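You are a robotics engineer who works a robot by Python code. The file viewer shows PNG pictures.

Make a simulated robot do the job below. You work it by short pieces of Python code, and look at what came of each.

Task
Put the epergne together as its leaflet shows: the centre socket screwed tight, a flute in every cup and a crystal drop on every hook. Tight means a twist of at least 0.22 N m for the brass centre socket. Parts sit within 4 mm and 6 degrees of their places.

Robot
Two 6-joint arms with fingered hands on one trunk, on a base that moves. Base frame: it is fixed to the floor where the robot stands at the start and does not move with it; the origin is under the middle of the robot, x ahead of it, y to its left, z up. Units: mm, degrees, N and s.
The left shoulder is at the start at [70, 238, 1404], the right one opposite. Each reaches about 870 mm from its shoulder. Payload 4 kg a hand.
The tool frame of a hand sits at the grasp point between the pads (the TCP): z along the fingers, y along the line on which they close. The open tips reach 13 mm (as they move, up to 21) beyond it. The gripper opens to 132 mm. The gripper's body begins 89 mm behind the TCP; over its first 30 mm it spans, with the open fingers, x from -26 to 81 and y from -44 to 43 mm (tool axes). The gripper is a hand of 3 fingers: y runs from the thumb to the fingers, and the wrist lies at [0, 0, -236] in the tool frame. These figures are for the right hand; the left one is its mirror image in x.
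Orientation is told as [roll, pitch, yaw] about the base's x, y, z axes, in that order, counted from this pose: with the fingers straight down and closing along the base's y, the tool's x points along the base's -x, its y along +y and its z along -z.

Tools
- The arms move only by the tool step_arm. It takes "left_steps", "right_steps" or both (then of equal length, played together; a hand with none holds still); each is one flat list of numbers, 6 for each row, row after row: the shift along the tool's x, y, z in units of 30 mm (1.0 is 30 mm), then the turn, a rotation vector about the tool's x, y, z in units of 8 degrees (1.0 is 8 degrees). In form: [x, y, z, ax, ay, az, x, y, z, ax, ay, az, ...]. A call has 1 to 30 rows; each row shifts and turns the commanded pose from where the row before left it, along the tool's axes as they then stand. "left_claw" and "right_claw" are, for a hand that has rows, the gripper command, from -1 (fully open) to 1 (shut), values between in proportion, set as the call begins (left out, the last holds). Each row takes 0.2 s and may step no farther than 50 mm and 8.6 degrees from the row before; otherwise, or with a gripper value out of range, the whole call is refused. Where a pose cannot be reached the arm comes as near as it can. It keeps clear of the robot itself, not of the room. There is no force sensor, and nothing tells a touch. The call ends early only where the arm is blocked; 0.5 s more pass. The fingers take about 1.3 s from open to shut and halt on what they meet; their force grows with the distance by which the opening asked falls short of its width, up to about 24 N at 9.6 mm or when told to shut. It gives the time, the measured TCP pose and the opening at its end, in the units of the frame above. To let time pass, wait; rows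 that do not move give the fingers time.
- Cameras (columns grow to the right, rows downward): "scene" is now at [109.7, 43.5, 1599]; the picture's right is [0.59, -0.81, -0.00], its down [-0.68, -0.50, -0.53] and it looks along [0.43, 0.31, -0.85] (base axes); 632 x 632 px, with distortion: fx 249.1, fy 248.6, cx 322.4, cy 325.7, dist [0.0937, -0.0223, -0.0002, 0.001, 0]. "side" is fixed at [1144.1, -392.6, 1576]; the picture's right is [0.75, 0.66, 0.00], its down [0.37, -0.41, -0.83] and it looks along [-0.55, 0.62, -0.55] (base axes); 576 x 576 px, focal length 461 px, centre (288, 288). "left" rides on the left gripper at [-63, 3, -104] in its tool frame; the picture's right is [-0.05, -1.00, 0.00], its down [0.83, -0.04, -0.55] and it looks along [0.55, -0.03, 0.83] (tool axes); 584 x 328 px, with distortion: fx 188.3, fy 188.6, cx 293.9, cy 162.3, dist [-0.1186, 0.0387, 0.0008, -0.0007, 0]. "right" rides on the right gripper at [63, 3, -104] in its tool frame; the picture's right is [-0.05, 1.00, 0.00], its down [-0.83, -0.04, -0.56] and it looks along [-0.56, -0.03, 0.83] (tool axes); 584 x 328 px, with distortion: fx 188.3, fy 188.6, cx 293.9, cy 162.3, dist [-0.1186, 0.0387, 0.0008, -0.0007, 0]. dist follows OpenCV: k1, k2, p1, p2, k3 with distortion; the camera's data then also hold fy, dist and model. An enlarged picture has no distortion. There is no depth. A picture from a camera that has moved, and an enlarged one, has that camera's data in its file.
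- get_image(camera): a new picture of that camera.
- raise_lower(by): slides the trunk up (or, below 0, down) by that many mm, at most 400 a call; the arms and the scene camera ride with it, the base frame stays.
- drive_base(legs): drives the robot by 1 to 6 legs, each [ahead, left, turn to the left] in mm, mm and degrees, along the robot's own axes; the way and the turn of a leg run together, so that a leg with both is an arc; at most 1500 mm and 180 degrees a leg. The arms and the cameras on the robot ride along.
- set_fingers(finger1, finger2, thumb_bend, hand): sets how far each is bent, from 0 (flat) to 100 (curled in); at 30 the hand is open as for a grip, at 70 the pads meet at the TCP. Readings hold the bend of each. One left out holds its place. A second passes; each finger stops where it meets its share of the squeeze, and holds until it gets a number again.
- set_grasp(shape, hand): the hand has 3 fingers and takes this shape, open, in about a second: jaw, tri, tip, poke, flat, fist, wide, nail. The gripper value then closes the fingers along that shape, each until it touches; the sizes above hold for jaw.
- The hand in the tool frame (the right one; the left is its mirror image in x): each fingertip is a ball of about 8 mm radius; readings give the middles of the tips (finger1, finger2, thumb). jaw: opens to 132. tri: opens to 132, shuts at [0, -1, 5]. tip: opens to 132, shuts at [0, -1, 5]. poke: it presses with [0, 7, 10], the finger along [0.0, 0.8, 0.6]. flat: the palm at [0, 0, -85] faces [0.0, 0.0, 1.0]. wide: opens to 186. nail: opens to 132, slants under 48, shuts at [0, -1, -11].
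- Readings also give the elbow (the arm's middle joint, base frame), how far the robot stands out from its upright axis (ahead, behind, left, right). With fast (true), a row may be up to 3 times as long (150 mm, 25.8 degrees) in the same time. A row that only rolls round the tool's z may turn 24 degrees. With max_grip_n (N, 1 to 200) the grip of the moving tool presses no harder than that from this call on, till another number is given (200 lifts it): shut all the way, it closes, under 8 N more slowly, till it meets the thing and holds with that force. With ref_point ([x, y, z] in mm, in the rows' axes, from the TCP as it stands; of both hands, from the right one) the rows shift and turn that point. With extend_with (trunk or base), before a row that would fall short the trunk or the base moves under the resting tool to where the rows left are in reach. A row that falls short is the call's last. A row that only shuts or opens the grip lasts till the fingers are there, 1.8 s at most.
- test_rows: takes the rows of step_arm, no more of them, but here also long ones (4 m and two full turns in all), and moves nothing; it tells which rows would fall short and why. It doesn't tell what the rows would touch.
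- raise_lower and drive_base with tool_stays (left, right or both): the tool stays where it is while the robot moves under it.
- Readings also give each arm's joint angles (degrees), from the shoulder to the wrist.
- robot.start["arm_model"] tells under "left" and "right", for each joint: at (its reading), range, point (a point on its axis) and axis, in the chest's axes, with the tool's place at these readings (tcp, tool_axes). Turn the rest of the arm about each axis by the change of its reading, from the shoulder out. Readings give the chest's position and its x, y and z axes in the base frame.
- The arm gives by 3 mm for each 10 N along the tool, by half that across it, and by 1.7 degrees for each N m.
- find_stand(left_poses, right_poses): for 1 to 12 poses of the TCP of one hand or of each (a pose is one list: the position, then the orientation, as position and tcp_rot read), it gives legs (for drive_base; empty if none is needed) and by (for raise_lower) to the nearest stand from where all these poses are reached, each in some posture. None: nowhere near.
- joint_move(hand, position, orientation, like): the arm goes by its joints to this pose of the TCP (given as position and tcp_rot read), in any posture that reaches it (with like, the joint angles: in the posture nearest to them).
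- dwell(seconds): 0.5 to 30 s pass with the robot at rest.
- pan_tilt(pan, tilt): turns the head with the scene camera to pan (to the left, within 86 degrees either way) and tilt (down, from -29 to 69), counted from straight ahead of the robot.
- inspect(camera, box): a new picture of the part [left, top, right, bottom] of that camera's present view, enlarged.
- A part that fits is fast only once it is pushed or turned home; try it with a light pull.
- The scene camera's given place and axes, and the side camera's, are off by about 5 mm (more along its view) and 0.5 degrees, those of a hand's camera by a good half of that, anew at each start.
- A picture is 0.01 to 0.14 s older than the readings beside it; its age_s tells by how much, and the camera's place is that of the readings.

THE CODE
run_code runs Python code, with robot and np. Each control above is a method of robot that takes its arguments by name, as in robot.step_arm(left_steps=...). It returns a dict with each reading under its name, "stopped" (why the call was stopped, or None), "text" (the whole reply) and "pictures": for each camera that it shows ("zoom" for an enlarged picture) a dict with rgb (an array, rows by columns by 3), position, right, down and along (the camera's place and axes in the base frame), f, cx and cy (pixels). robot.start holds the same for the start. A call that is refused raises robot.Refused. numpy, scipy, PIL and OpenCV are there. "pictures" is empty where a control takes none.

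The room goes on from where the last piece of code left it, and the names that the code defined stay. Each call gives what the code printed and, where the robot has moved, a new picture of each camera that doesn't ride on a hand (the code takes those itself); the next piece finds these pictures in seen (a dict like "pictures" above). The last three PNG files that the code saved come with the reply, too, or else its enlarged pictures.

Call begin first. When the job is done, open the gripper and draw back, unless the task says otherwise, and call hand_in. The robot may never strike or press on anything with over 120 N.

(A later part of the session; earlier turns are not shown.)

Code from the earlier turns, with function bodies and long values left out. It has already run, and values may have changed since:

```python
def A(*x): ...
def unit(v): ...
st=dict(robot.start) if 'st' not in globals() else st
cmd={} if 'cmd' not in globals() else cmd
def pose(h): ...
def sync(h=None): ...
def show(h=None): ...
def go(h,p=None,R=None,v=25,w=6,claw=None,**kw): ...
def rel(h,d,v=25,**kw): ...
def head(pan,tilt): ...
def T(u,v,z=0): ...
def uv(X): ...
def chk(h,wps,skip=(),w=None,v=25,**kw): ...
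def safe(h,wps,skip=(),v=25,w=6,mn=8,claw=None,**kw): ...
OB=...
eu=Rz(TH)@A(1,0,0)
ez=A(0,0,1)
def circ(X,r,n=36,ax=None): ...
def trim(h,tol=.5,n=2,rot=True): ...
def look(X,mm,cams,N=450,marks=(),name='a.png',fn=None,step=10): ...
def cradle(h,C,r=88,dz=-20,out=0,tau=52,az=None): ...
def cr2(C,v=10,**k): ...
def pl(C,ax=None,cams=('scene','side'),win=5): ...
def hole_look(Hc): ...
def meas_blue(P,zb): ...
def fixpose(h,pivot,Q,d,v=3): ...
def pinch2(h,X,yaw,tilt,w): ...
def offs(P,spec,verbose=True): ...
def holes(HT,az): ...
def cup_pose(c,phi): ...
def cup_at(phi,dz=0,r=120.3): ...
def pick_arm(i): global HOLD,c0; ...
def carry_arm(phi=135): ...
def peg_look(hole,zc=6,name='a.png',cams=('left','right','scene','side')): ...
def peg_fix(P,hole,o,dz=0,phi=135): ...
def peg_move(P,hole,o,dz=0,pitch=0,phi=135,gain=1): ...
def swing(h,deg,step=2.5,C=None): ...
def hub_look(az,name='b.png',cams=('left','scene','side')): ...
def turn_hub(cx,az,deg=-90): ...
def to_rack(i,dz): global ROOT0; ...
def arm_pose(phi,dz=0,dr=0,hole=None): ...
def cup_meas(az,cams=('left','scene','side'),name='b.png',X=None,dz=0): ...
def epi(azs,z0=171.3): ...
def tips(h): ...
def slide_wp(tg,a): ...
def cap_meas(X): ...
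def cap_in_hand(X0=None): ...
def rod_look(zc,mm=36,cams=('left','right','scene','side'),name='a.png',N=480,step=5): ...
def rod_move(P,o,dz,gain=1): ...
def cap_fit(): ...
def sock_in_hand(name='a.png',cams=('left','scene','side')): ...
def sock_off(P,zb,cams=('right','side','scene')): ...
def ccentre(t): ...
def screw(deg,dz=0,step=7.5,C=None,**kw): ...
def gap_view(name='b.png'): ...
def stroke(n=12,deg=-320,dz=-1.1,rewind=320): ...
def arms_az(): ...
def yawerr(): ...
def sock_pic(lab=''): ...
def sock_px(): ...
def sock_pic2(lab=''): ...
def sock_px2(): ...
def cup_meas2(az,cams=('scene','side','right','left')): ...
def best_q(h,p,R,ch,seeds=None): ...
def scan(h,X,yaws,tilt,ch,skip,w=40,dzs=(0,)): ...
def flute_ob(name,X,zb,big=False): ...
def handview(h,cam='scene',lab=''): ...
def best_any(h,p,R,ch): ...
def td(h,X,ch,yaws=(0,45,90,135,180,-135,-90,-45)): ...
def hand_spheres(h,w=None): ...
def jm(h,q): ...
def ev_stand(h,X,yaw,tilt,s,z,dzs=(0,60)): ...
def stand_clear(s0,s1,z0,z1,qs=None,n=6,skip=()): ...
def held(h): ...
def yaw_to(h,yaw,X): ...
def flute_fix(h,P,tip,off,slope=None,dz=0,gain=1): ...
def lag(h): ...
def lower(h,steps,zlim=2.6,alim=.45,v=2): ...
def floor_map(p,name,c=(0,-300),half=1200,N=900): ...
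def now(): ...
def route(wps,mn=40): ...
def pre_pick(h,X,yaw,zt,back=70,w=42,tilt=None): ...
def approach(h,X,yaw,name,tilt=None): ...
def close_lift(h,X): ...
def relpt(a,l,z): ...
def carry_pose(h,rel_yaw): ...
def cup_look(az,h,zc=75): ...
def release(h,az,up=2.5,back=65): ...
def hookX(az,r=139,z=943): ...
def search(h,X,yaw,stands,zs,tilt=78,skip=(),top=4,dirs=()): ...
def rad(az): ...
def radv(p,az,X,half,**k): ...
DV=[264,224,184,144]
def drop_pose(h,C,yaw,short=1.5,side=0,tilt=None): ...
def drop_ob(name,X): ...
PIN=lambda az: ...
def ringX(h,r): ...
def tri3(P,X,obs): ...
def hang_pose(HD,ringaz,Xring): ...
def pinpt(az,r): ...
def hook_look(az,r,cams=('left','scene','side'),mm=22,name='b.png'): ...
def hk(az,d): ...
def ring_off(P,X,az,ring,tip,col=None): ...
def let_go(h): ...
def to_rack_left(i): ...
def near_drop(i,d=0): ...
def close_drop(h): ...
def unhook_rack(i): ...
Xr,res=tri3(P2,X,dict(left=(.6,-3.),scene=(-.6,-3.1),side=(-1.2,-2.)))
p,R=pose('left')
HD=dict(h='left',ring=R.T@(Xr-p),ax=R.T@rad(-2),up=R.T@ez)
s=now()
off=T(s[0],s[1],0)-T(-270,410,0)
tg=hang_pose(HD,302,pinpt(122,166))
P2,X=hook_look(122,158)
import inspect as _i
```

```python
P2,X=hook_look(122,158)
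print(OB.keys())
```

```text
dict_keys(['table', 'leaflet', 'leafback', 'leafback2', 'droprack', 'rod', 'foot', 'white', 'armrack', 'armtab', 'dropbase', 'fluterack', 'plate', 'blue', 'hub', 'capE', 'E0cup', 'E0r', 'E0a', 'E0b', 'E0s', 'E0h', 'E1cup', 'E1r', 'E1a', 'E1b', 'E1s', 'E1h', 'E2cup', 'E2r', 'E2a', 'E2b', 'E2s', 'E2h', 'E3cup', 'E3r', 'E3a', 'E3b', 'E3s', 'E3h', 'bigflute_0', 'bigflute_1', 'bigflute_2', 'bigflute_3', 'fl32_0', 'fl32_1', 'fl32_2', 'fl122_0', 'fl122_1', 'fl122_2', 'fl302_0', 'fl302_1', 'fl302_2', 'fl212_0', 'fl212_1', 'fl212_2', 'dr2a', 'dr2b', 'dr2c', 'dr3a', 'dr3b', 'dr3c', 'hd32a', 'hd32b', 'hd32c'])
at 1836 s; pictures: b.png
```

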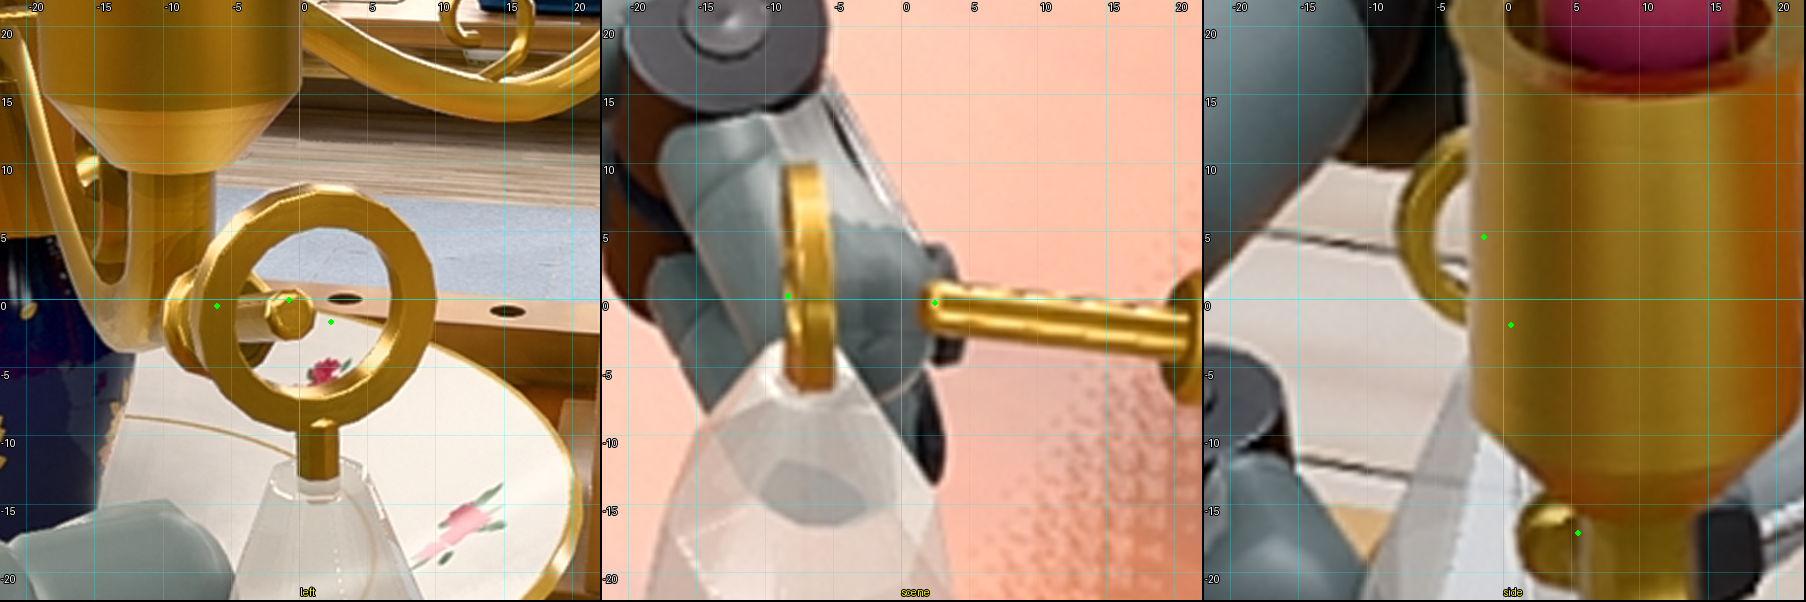

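```python
s_,e_=ring_off(P2,X,122,dict(left=(1.2,-.7),scene=(-6.8,1.6)),dict(left=(-.6,-1.1),scene=(1.7,-.4)))
rel('left',-e_-PIN(122)*4,v=3)
P2,X=hook_look(122,156,cams=('left','scene'))
```

```text
ring-tip (rad,tan,z) [ 8.4 -1.   3.3] off the pin line [ 0.  -1.   0.4] [0.2 0.2] [0.2 0.2] tip [ 0.8 -0.2 -0.7]
at 1837 s; pictures: scene, side, b.png
```

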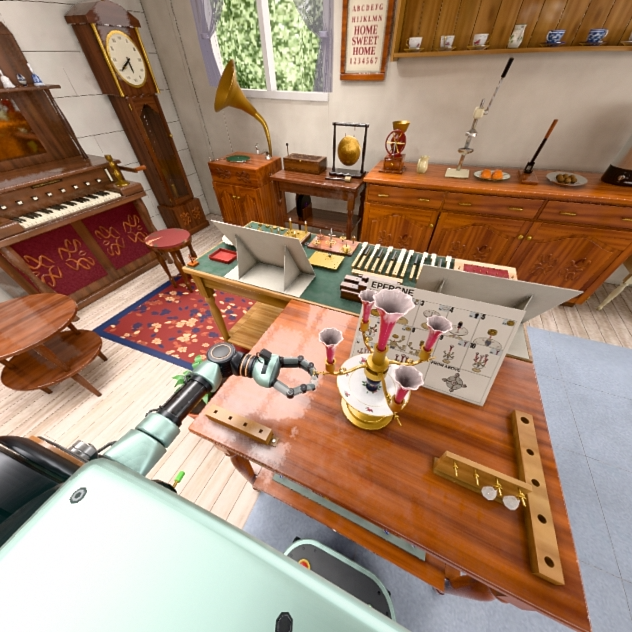

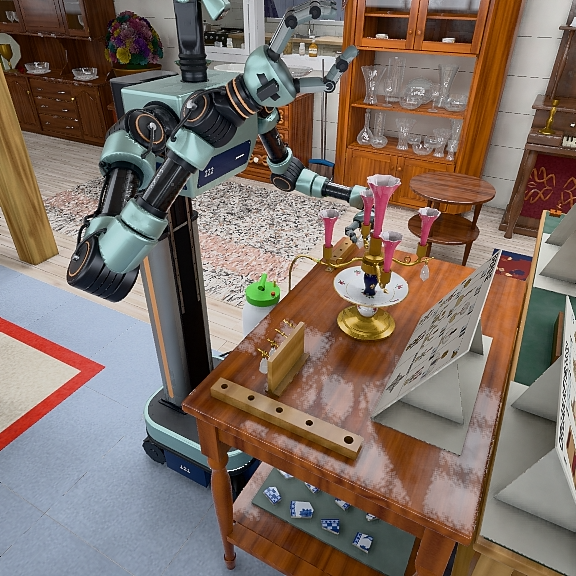

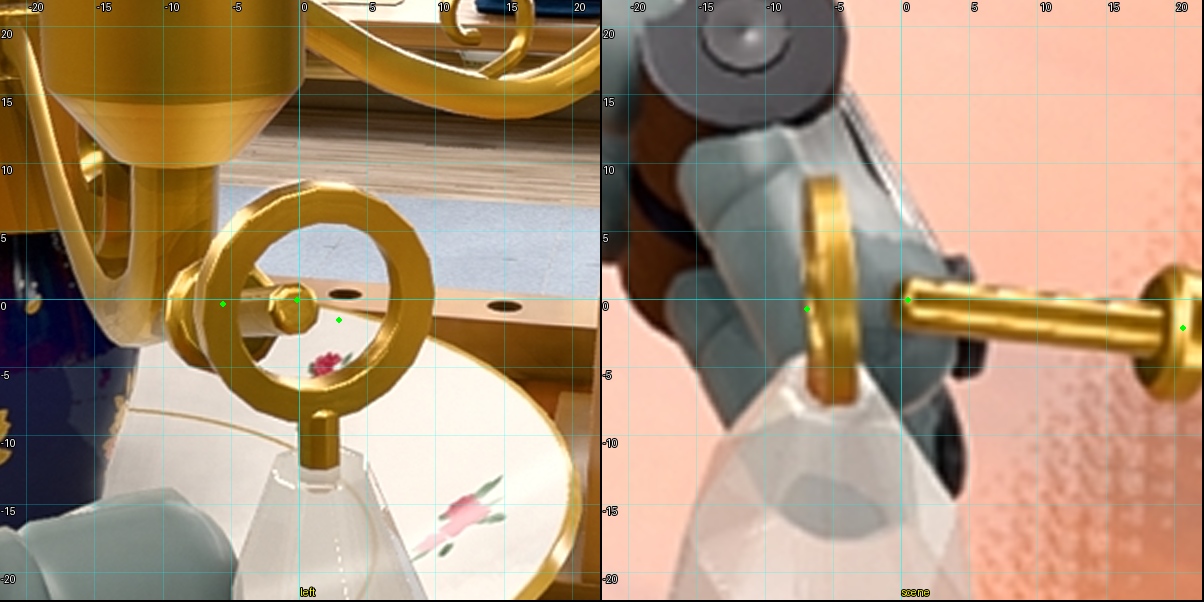

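```python
s_,e_=ring_off(P2,X,122,dict(left=(1.2,-.2),scene=(-5.1,.6)),dict(left=(-.4,-.7),scene=(-.3,-.3)))
rel('left',-e_*.7-PIN(122)*12,v=3)
P2,X=hook_look(122,146,cams=('left','scene'))
```

```text
ring-tip (rad,tan,z) [ 4.8 -0.1  2.1] off the pin line [ 0.  -0.1  0.5] [0.1 0.1] [0.2 0.2] tip [ 0.7 -0.3 -0.6]
at 1839 s; pictures: scene, side, b.png
```

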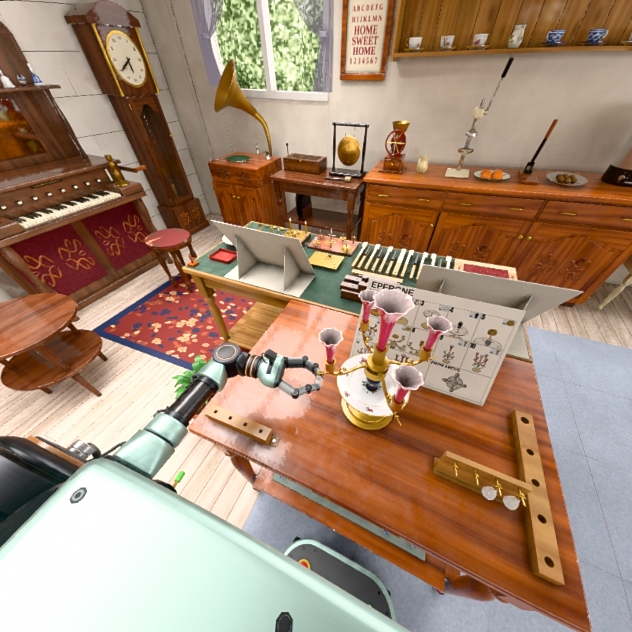

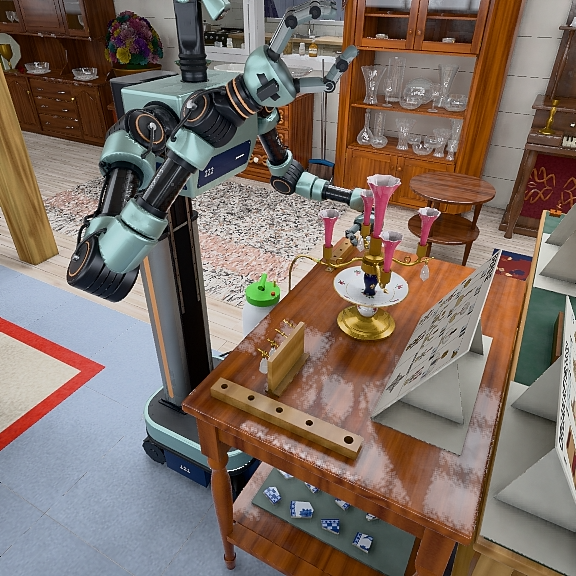

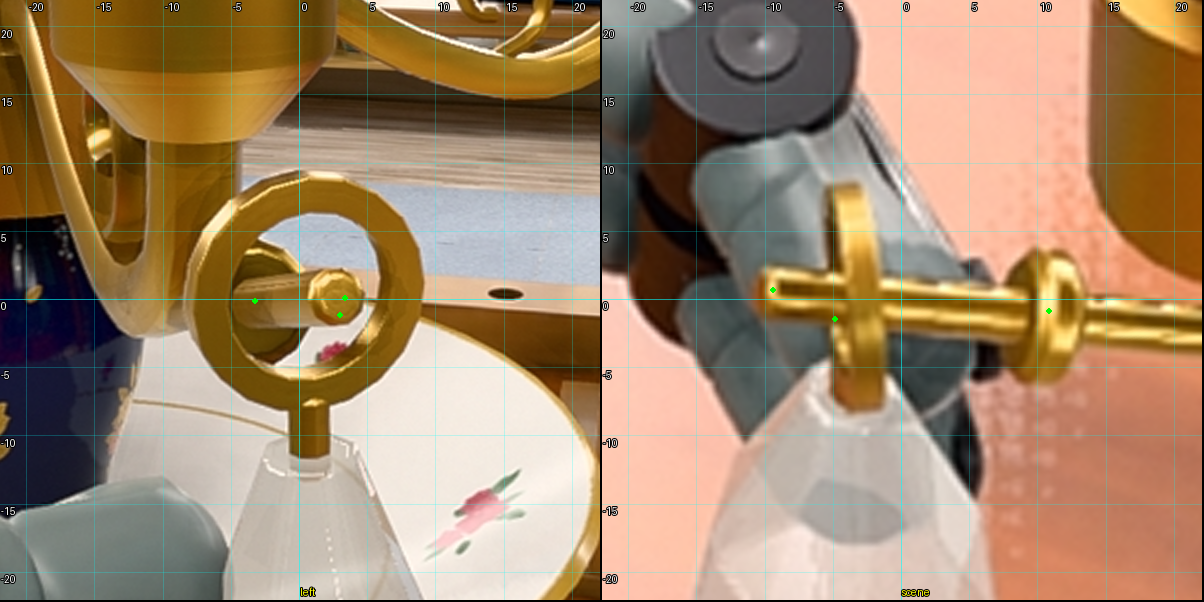

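```python
rel('left',-PIN(122)*8,v=3)
rel('left',-ez*3.0,v=2)
P2,X=hook_look(122,142,cams=('left','scene'))
```

```text
at 1841 s; pictures: scene, side, b.png
```

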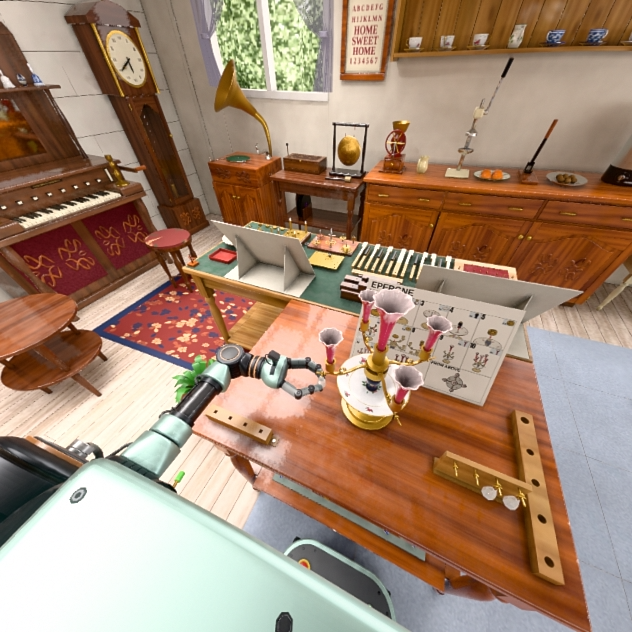

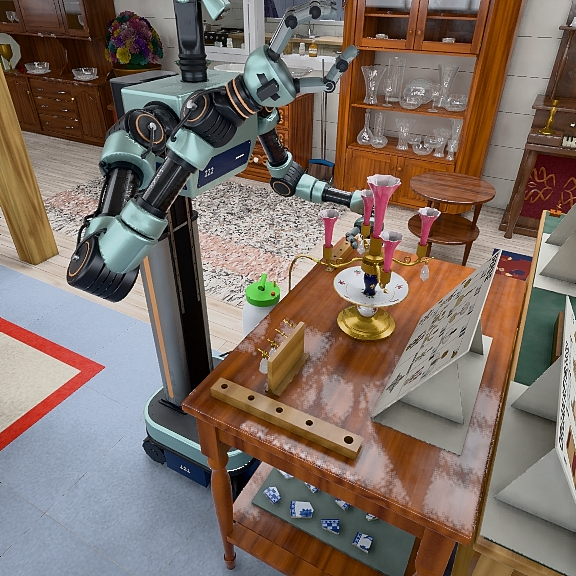

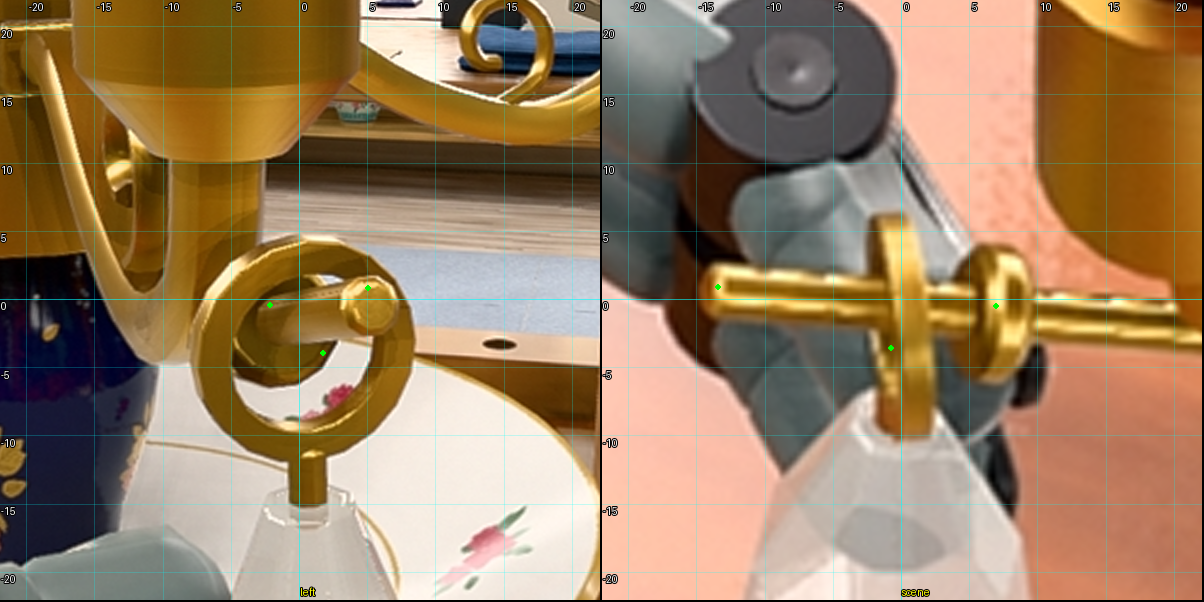

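```python
rel('left',-PIN(122)*1.2-ez*.5,v=2)
let_go('left'); sync('left'); show('left')
drop_ob('hd122',hookX(122,140,940))
X=hookX(122,140,958)
P=look(X,45,('left','scene'),N=600,name='b.png',step=5)
```

```text
left [531.9 622.8 944.3] [  41.6  -82.  -107.8] w 35.6 err [0. 0. 0.] [0. 0. 0.] q [-0.3, 27.6, 0.0, 87.1, 112.1, -80.3, -7.3]
at 1846 s; pictures: scene, side, b.png
```

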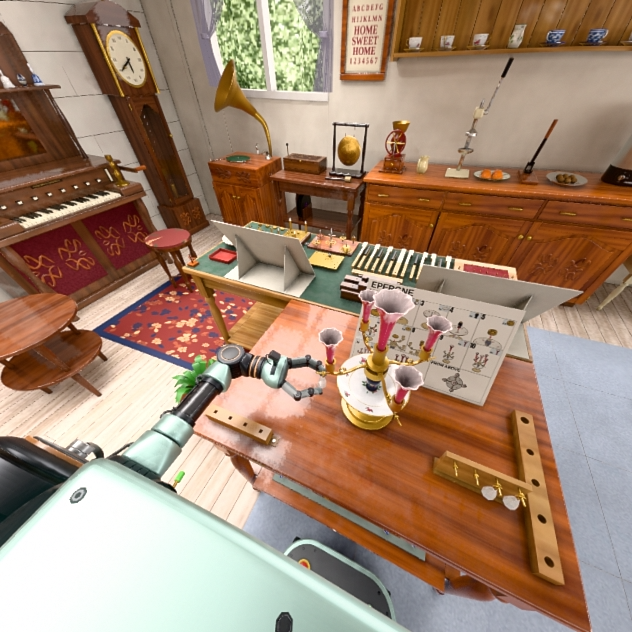

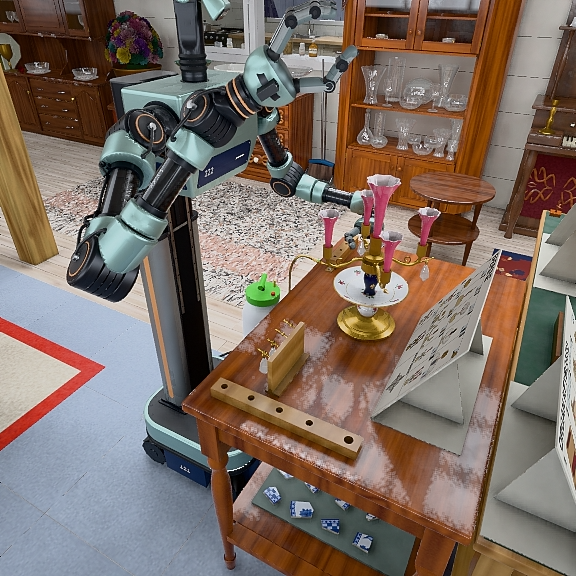

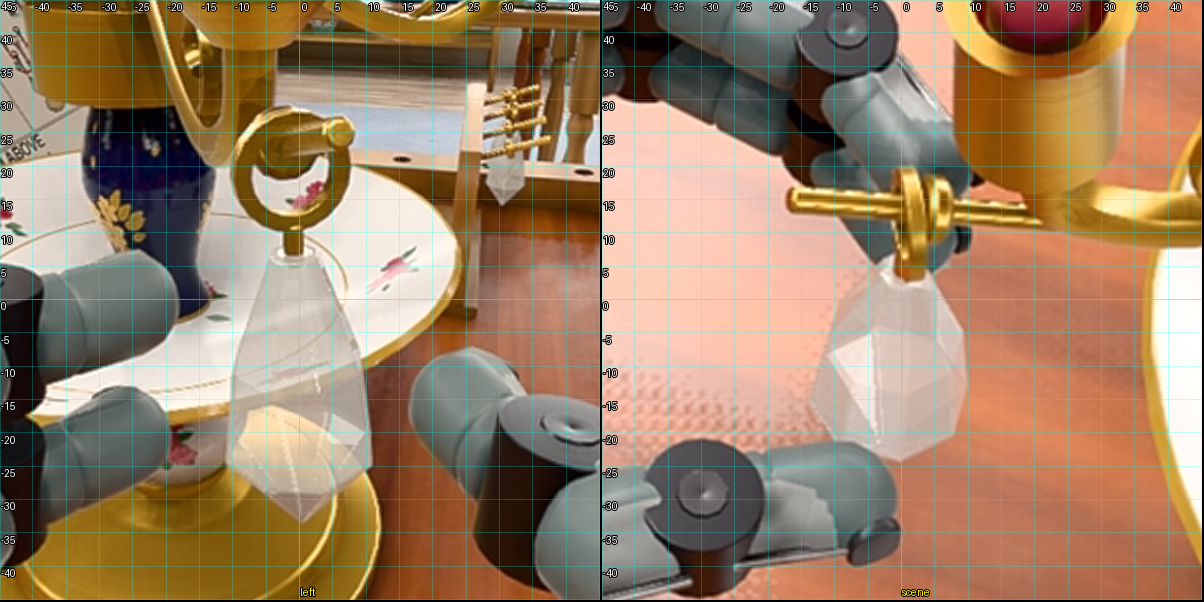

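```python
p,R=cmd['left']; b=unit(A(R[0,2],R[1,2],0))
safe('left',[(p-b*25,R)],v=6,mn=1)
safe('left',[(p-b*80,R)],v=12,mn=1); show('left')
X=hookX(122,140,958)
P=look(X,45,('left','scene'),N=600,name='b.png',step=5)
print(now(), DV)
```

```text
left [499.6 694.8 946.4] [  41.7  -81.9 -107.7] w 35.6 err [ 0.34 -1.04  2.1 ] [ 0.09 -0.04  0.2 ] q [-1.8, 38.2, 0.0, 80.6, 123.6, -84.2, -14.0]
(np.float64(-272.22681209699624), np.float64(426.7155994049276), 0.5) [264, 224, 184, 144]
at 1849 s; pictures: scene, side, b.png
```

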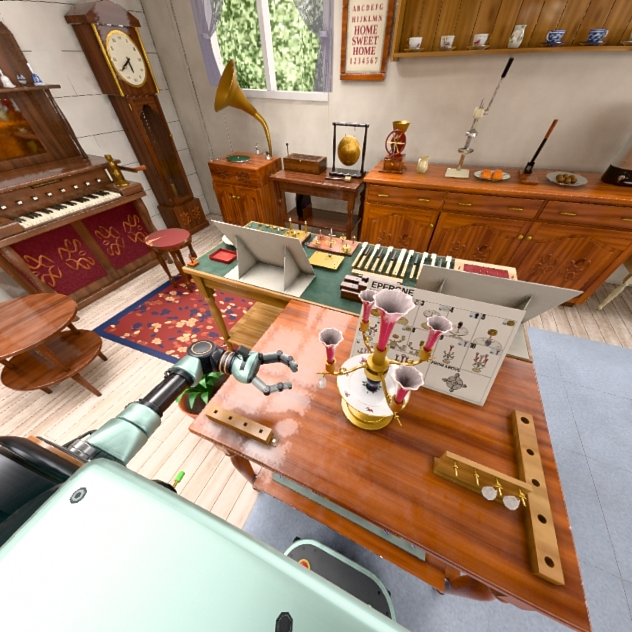

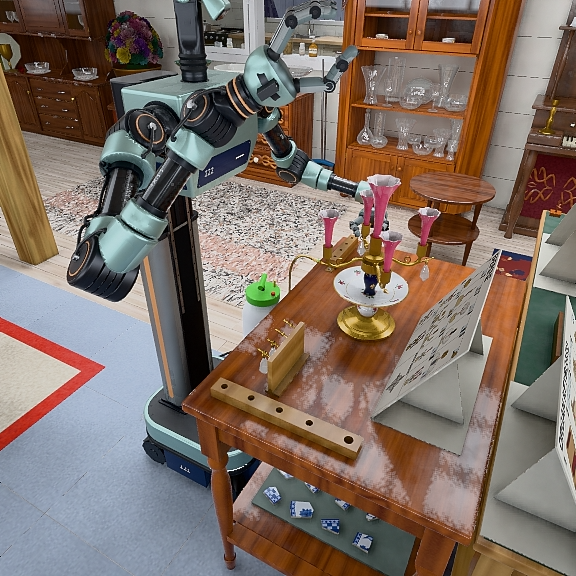

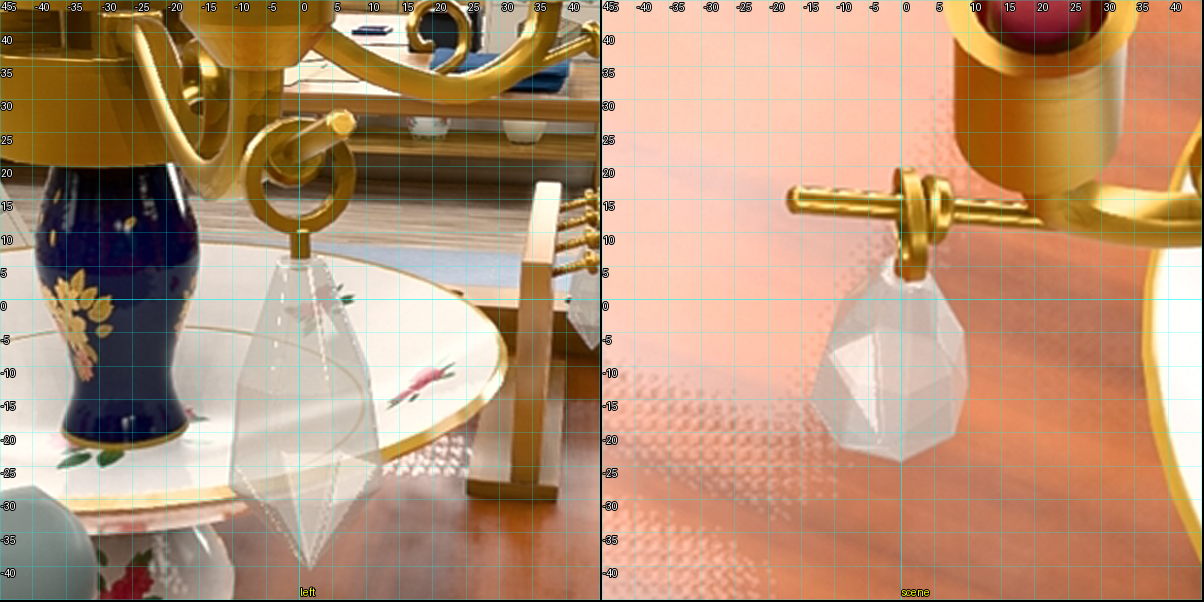

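```python
print(uv(pose('left')[0]))
route([(-600,415,0)],mn=30)
show('left'); print(st['chest position'])
```

```text
[168.12 687.64 946.4 ]
None [-191.1, 259.3, 13.1]
stand [-601.9  416.     0.3]
left [183.3 610.4 944.7] [  41.7  -81.9 -107.7] w 35.6 err [0. 0. 0.] [0. 0. 0.] q [-1.6, 38.1, 0.0, 80.4, 123.5, -84.4, -14.1]
[-186.3, 260.6, 1296.6]
at 1852 s; pictures: scene, side
```

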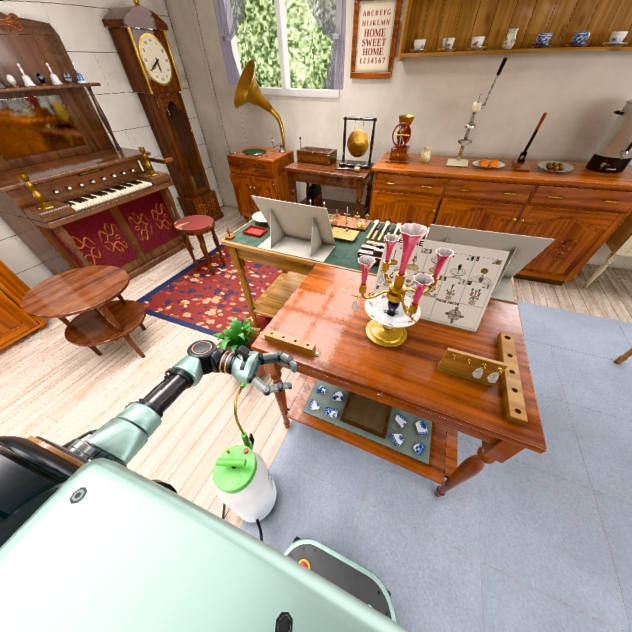

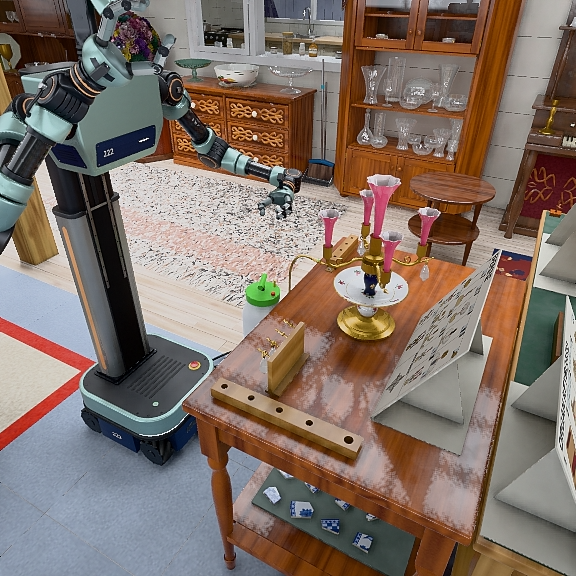

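```python
P,X=to_rack_left(2)
```

```text
left q [-17.  34.   0.  89. 137. -39. -26.] err 0.0 margin 26.8 jump 6.7 [('table', (121, 'f', 7)), ('armrack', (129, 'f', 7)), ('armtab', (147, 'f', 7)), ('hd122a', (279, 'f', 7))]
None [214.6, -273.2, 28.5]
stand [-324.3 -193.2   15.7]
left [514.9 208.4 840. ] [ 41.2 -82.1 -51.1] w 31.0 err [ 0.49 -0.63  0.29] [ 0.21 -0.1   0.05] q [-13.7, 27.2, 0.0, 79.3, 134.3, -45.3, -32.2]
at 1864 s; pictures: scene, side, b.png
```

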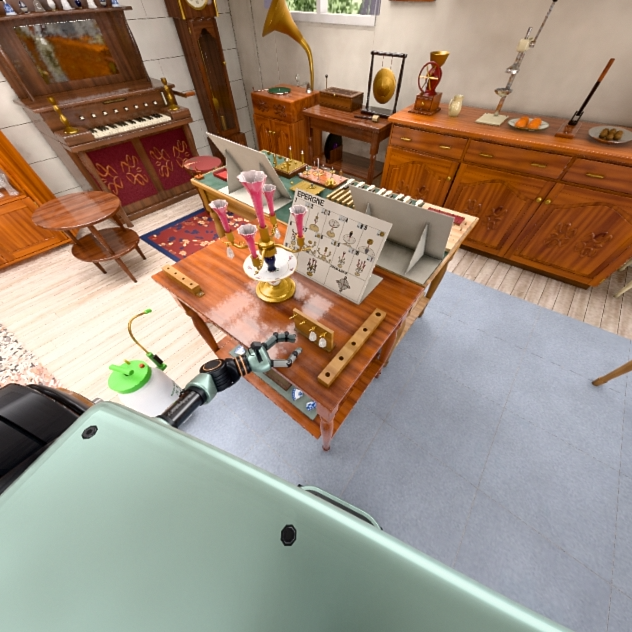

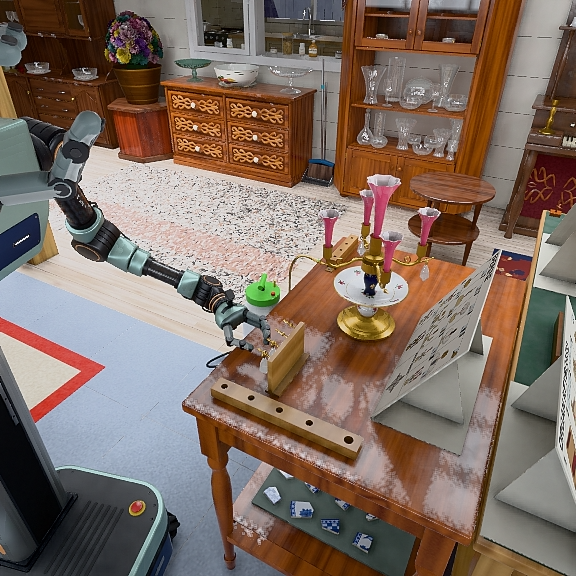

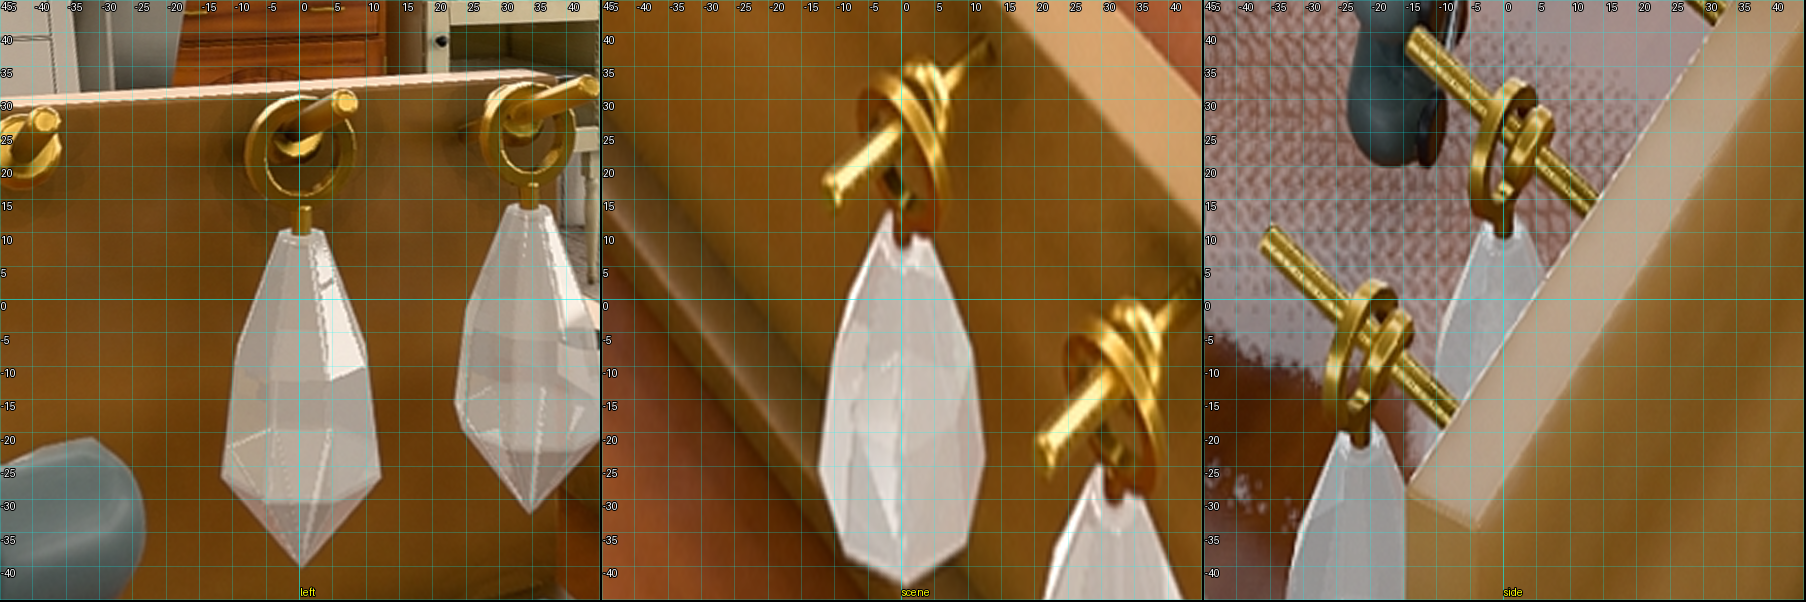

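```python
C,p,R,b=near_drop(2)
```

```text
left [557.6 201.7 840.1] [ 41.  -82.1 -51. ] w 31.0 err [-0.38  0.12  0.3 ] [ 0.19 -0.08 -0.05] q [-7.9, 22.3, 0.0, 76.8, 126.0, -44.6, -28.0]
at 1866 s; pictures: scene, side, a.png
```

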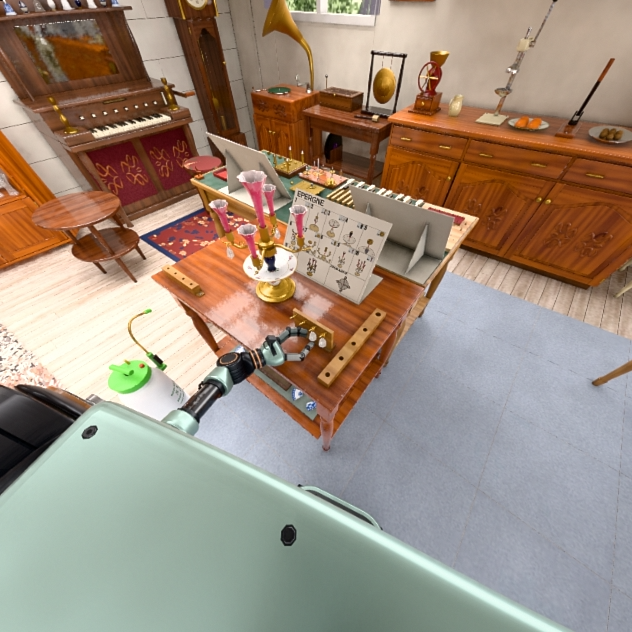

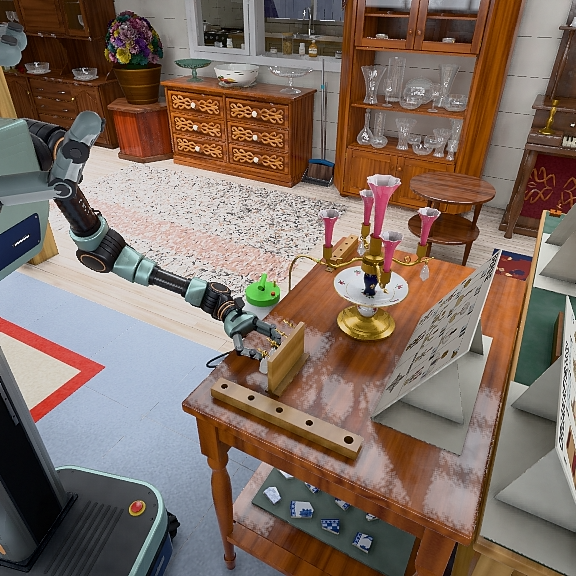

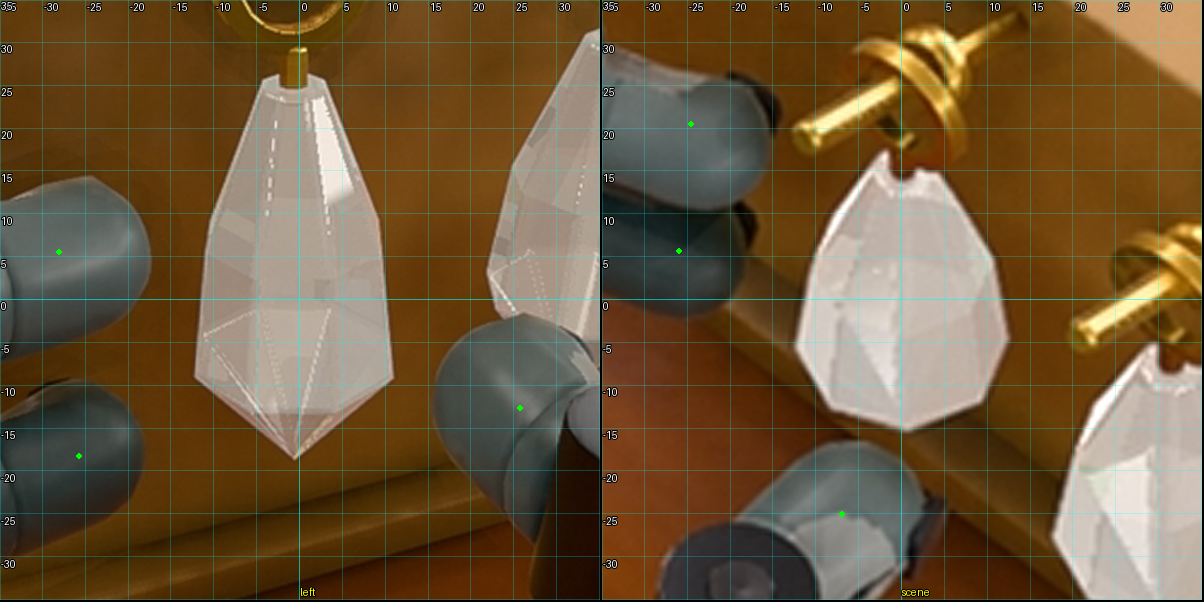

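```python
go('left',p+R[:,1]*0.3,R,v=3); show('left')
P=look(C,35,('left','scene'),N=600,name='a.png',marks=list(tips('left')),step=5)
```

```text
left [572.4 199.3 839.8] [ 41.4 -82.6 -51.3] w 31.0 err [-0.42 -0.05 -0.02] [-0.17 -0.43  0.05] q [-5.7, 20.5, 0.0, 75.3, 124.0, -44.8, -27.3]
at 1868 s; pictures: scene, side, a.png
```

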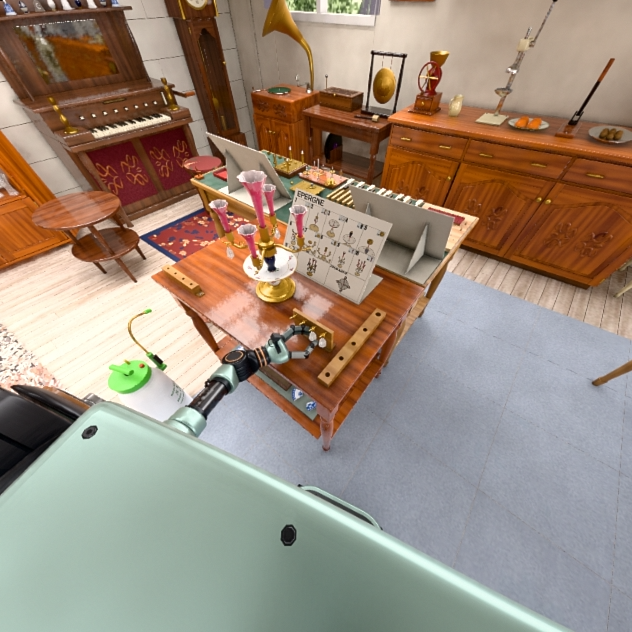

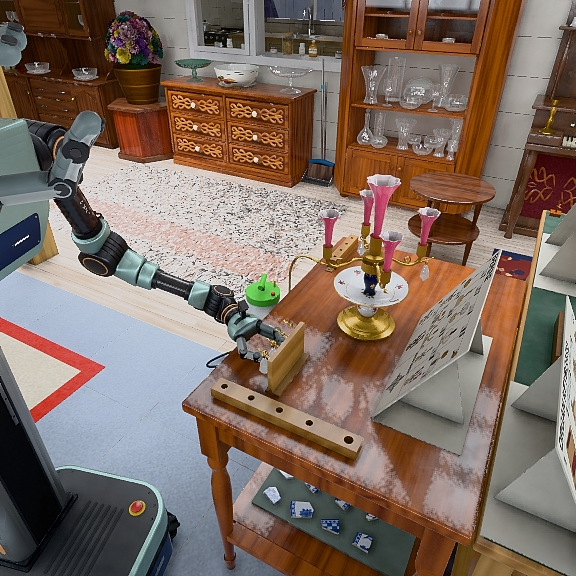

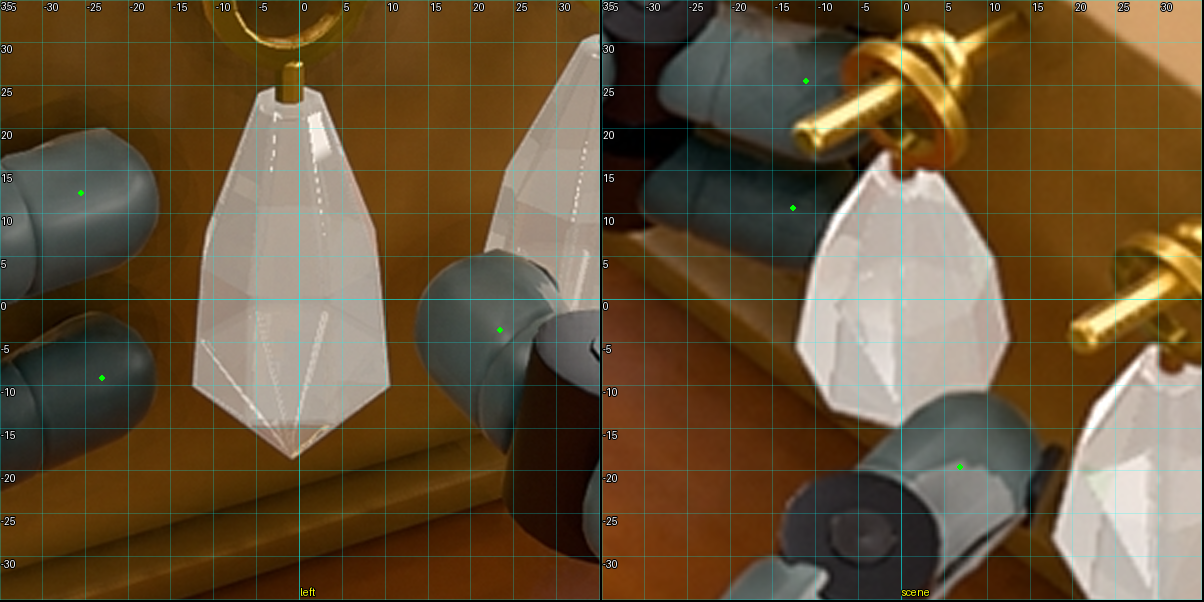

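```python
close_drop('left')
P=look(C+ez*12,42,('left','scene'),N=600,name='a.png',marks=list(tips('left')),step=5)
```

```text
17.8 [[-11.5, 16.1, 5.3], [12.2, 17.6, 4.7], [-0.2, -17.9, 3.7]]
17.2 [[-11.9, 14.5, 4.4], [12.1, 16.1, 5.4], [-1.0, -16.9, 4.0]]
left [572.4 199.4 839.8] [ 41.2 -82.6 -51. ] w 17.2 err [-0.42  0.05 -0.02] [-0.18 -0.41  0.15] q [-5.7, 20.5, 0.0, 75.3, 124.0, -44.7, -27.2]
at 1870 s; pictures: scene, side, a.png
```

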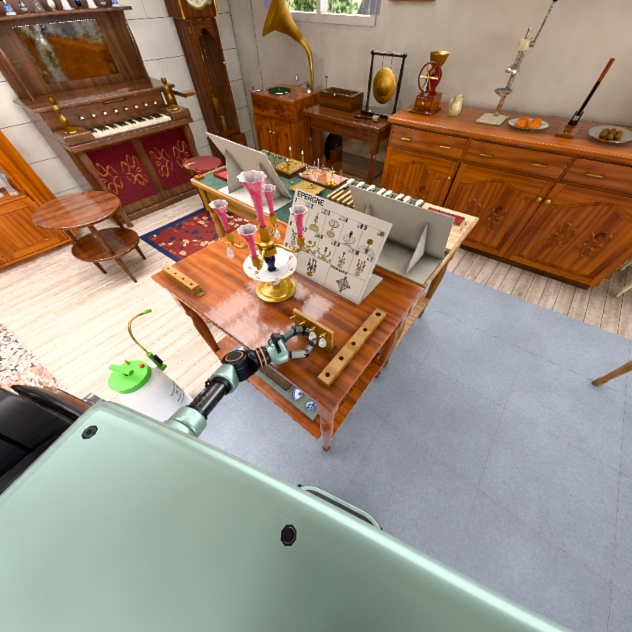

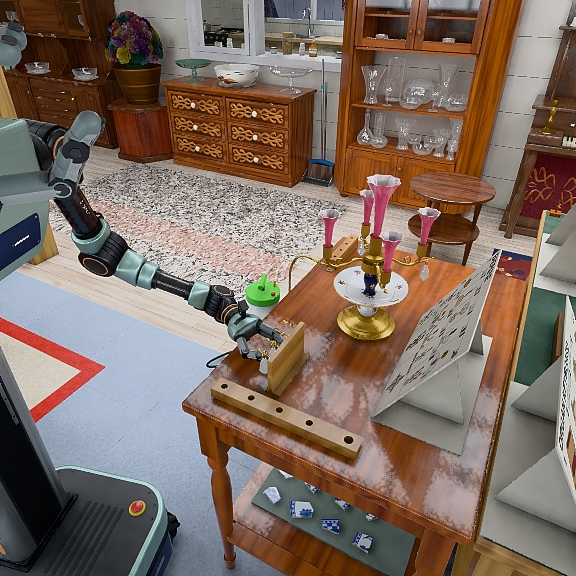

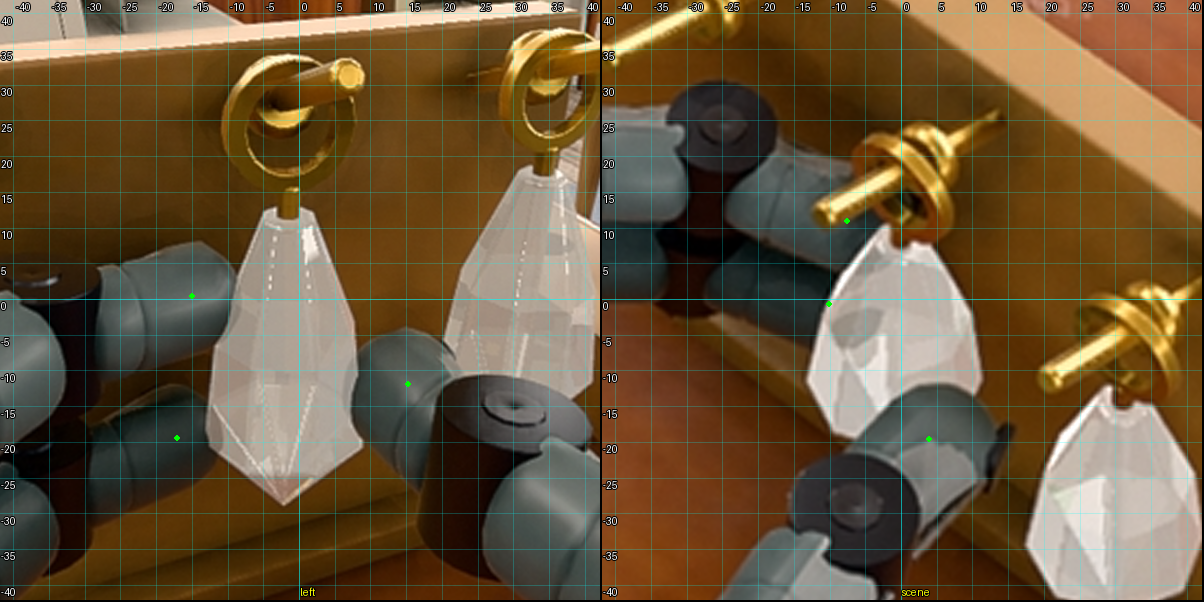

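```python
P,P2,X=unhook_rack(2)
```

```text
left [528.8 191.3 926.9] [ 40.9 -82.6 -50.8] w 17.2 err [-0.05  1.94  0.68] [-0.21 -0.38  0.05] q [-19.8, 33.8, 0.0, 100.2, 129.5, -32.6, -17.1]
at 1876 s; pictures: scene, side, a.png, b.png
```

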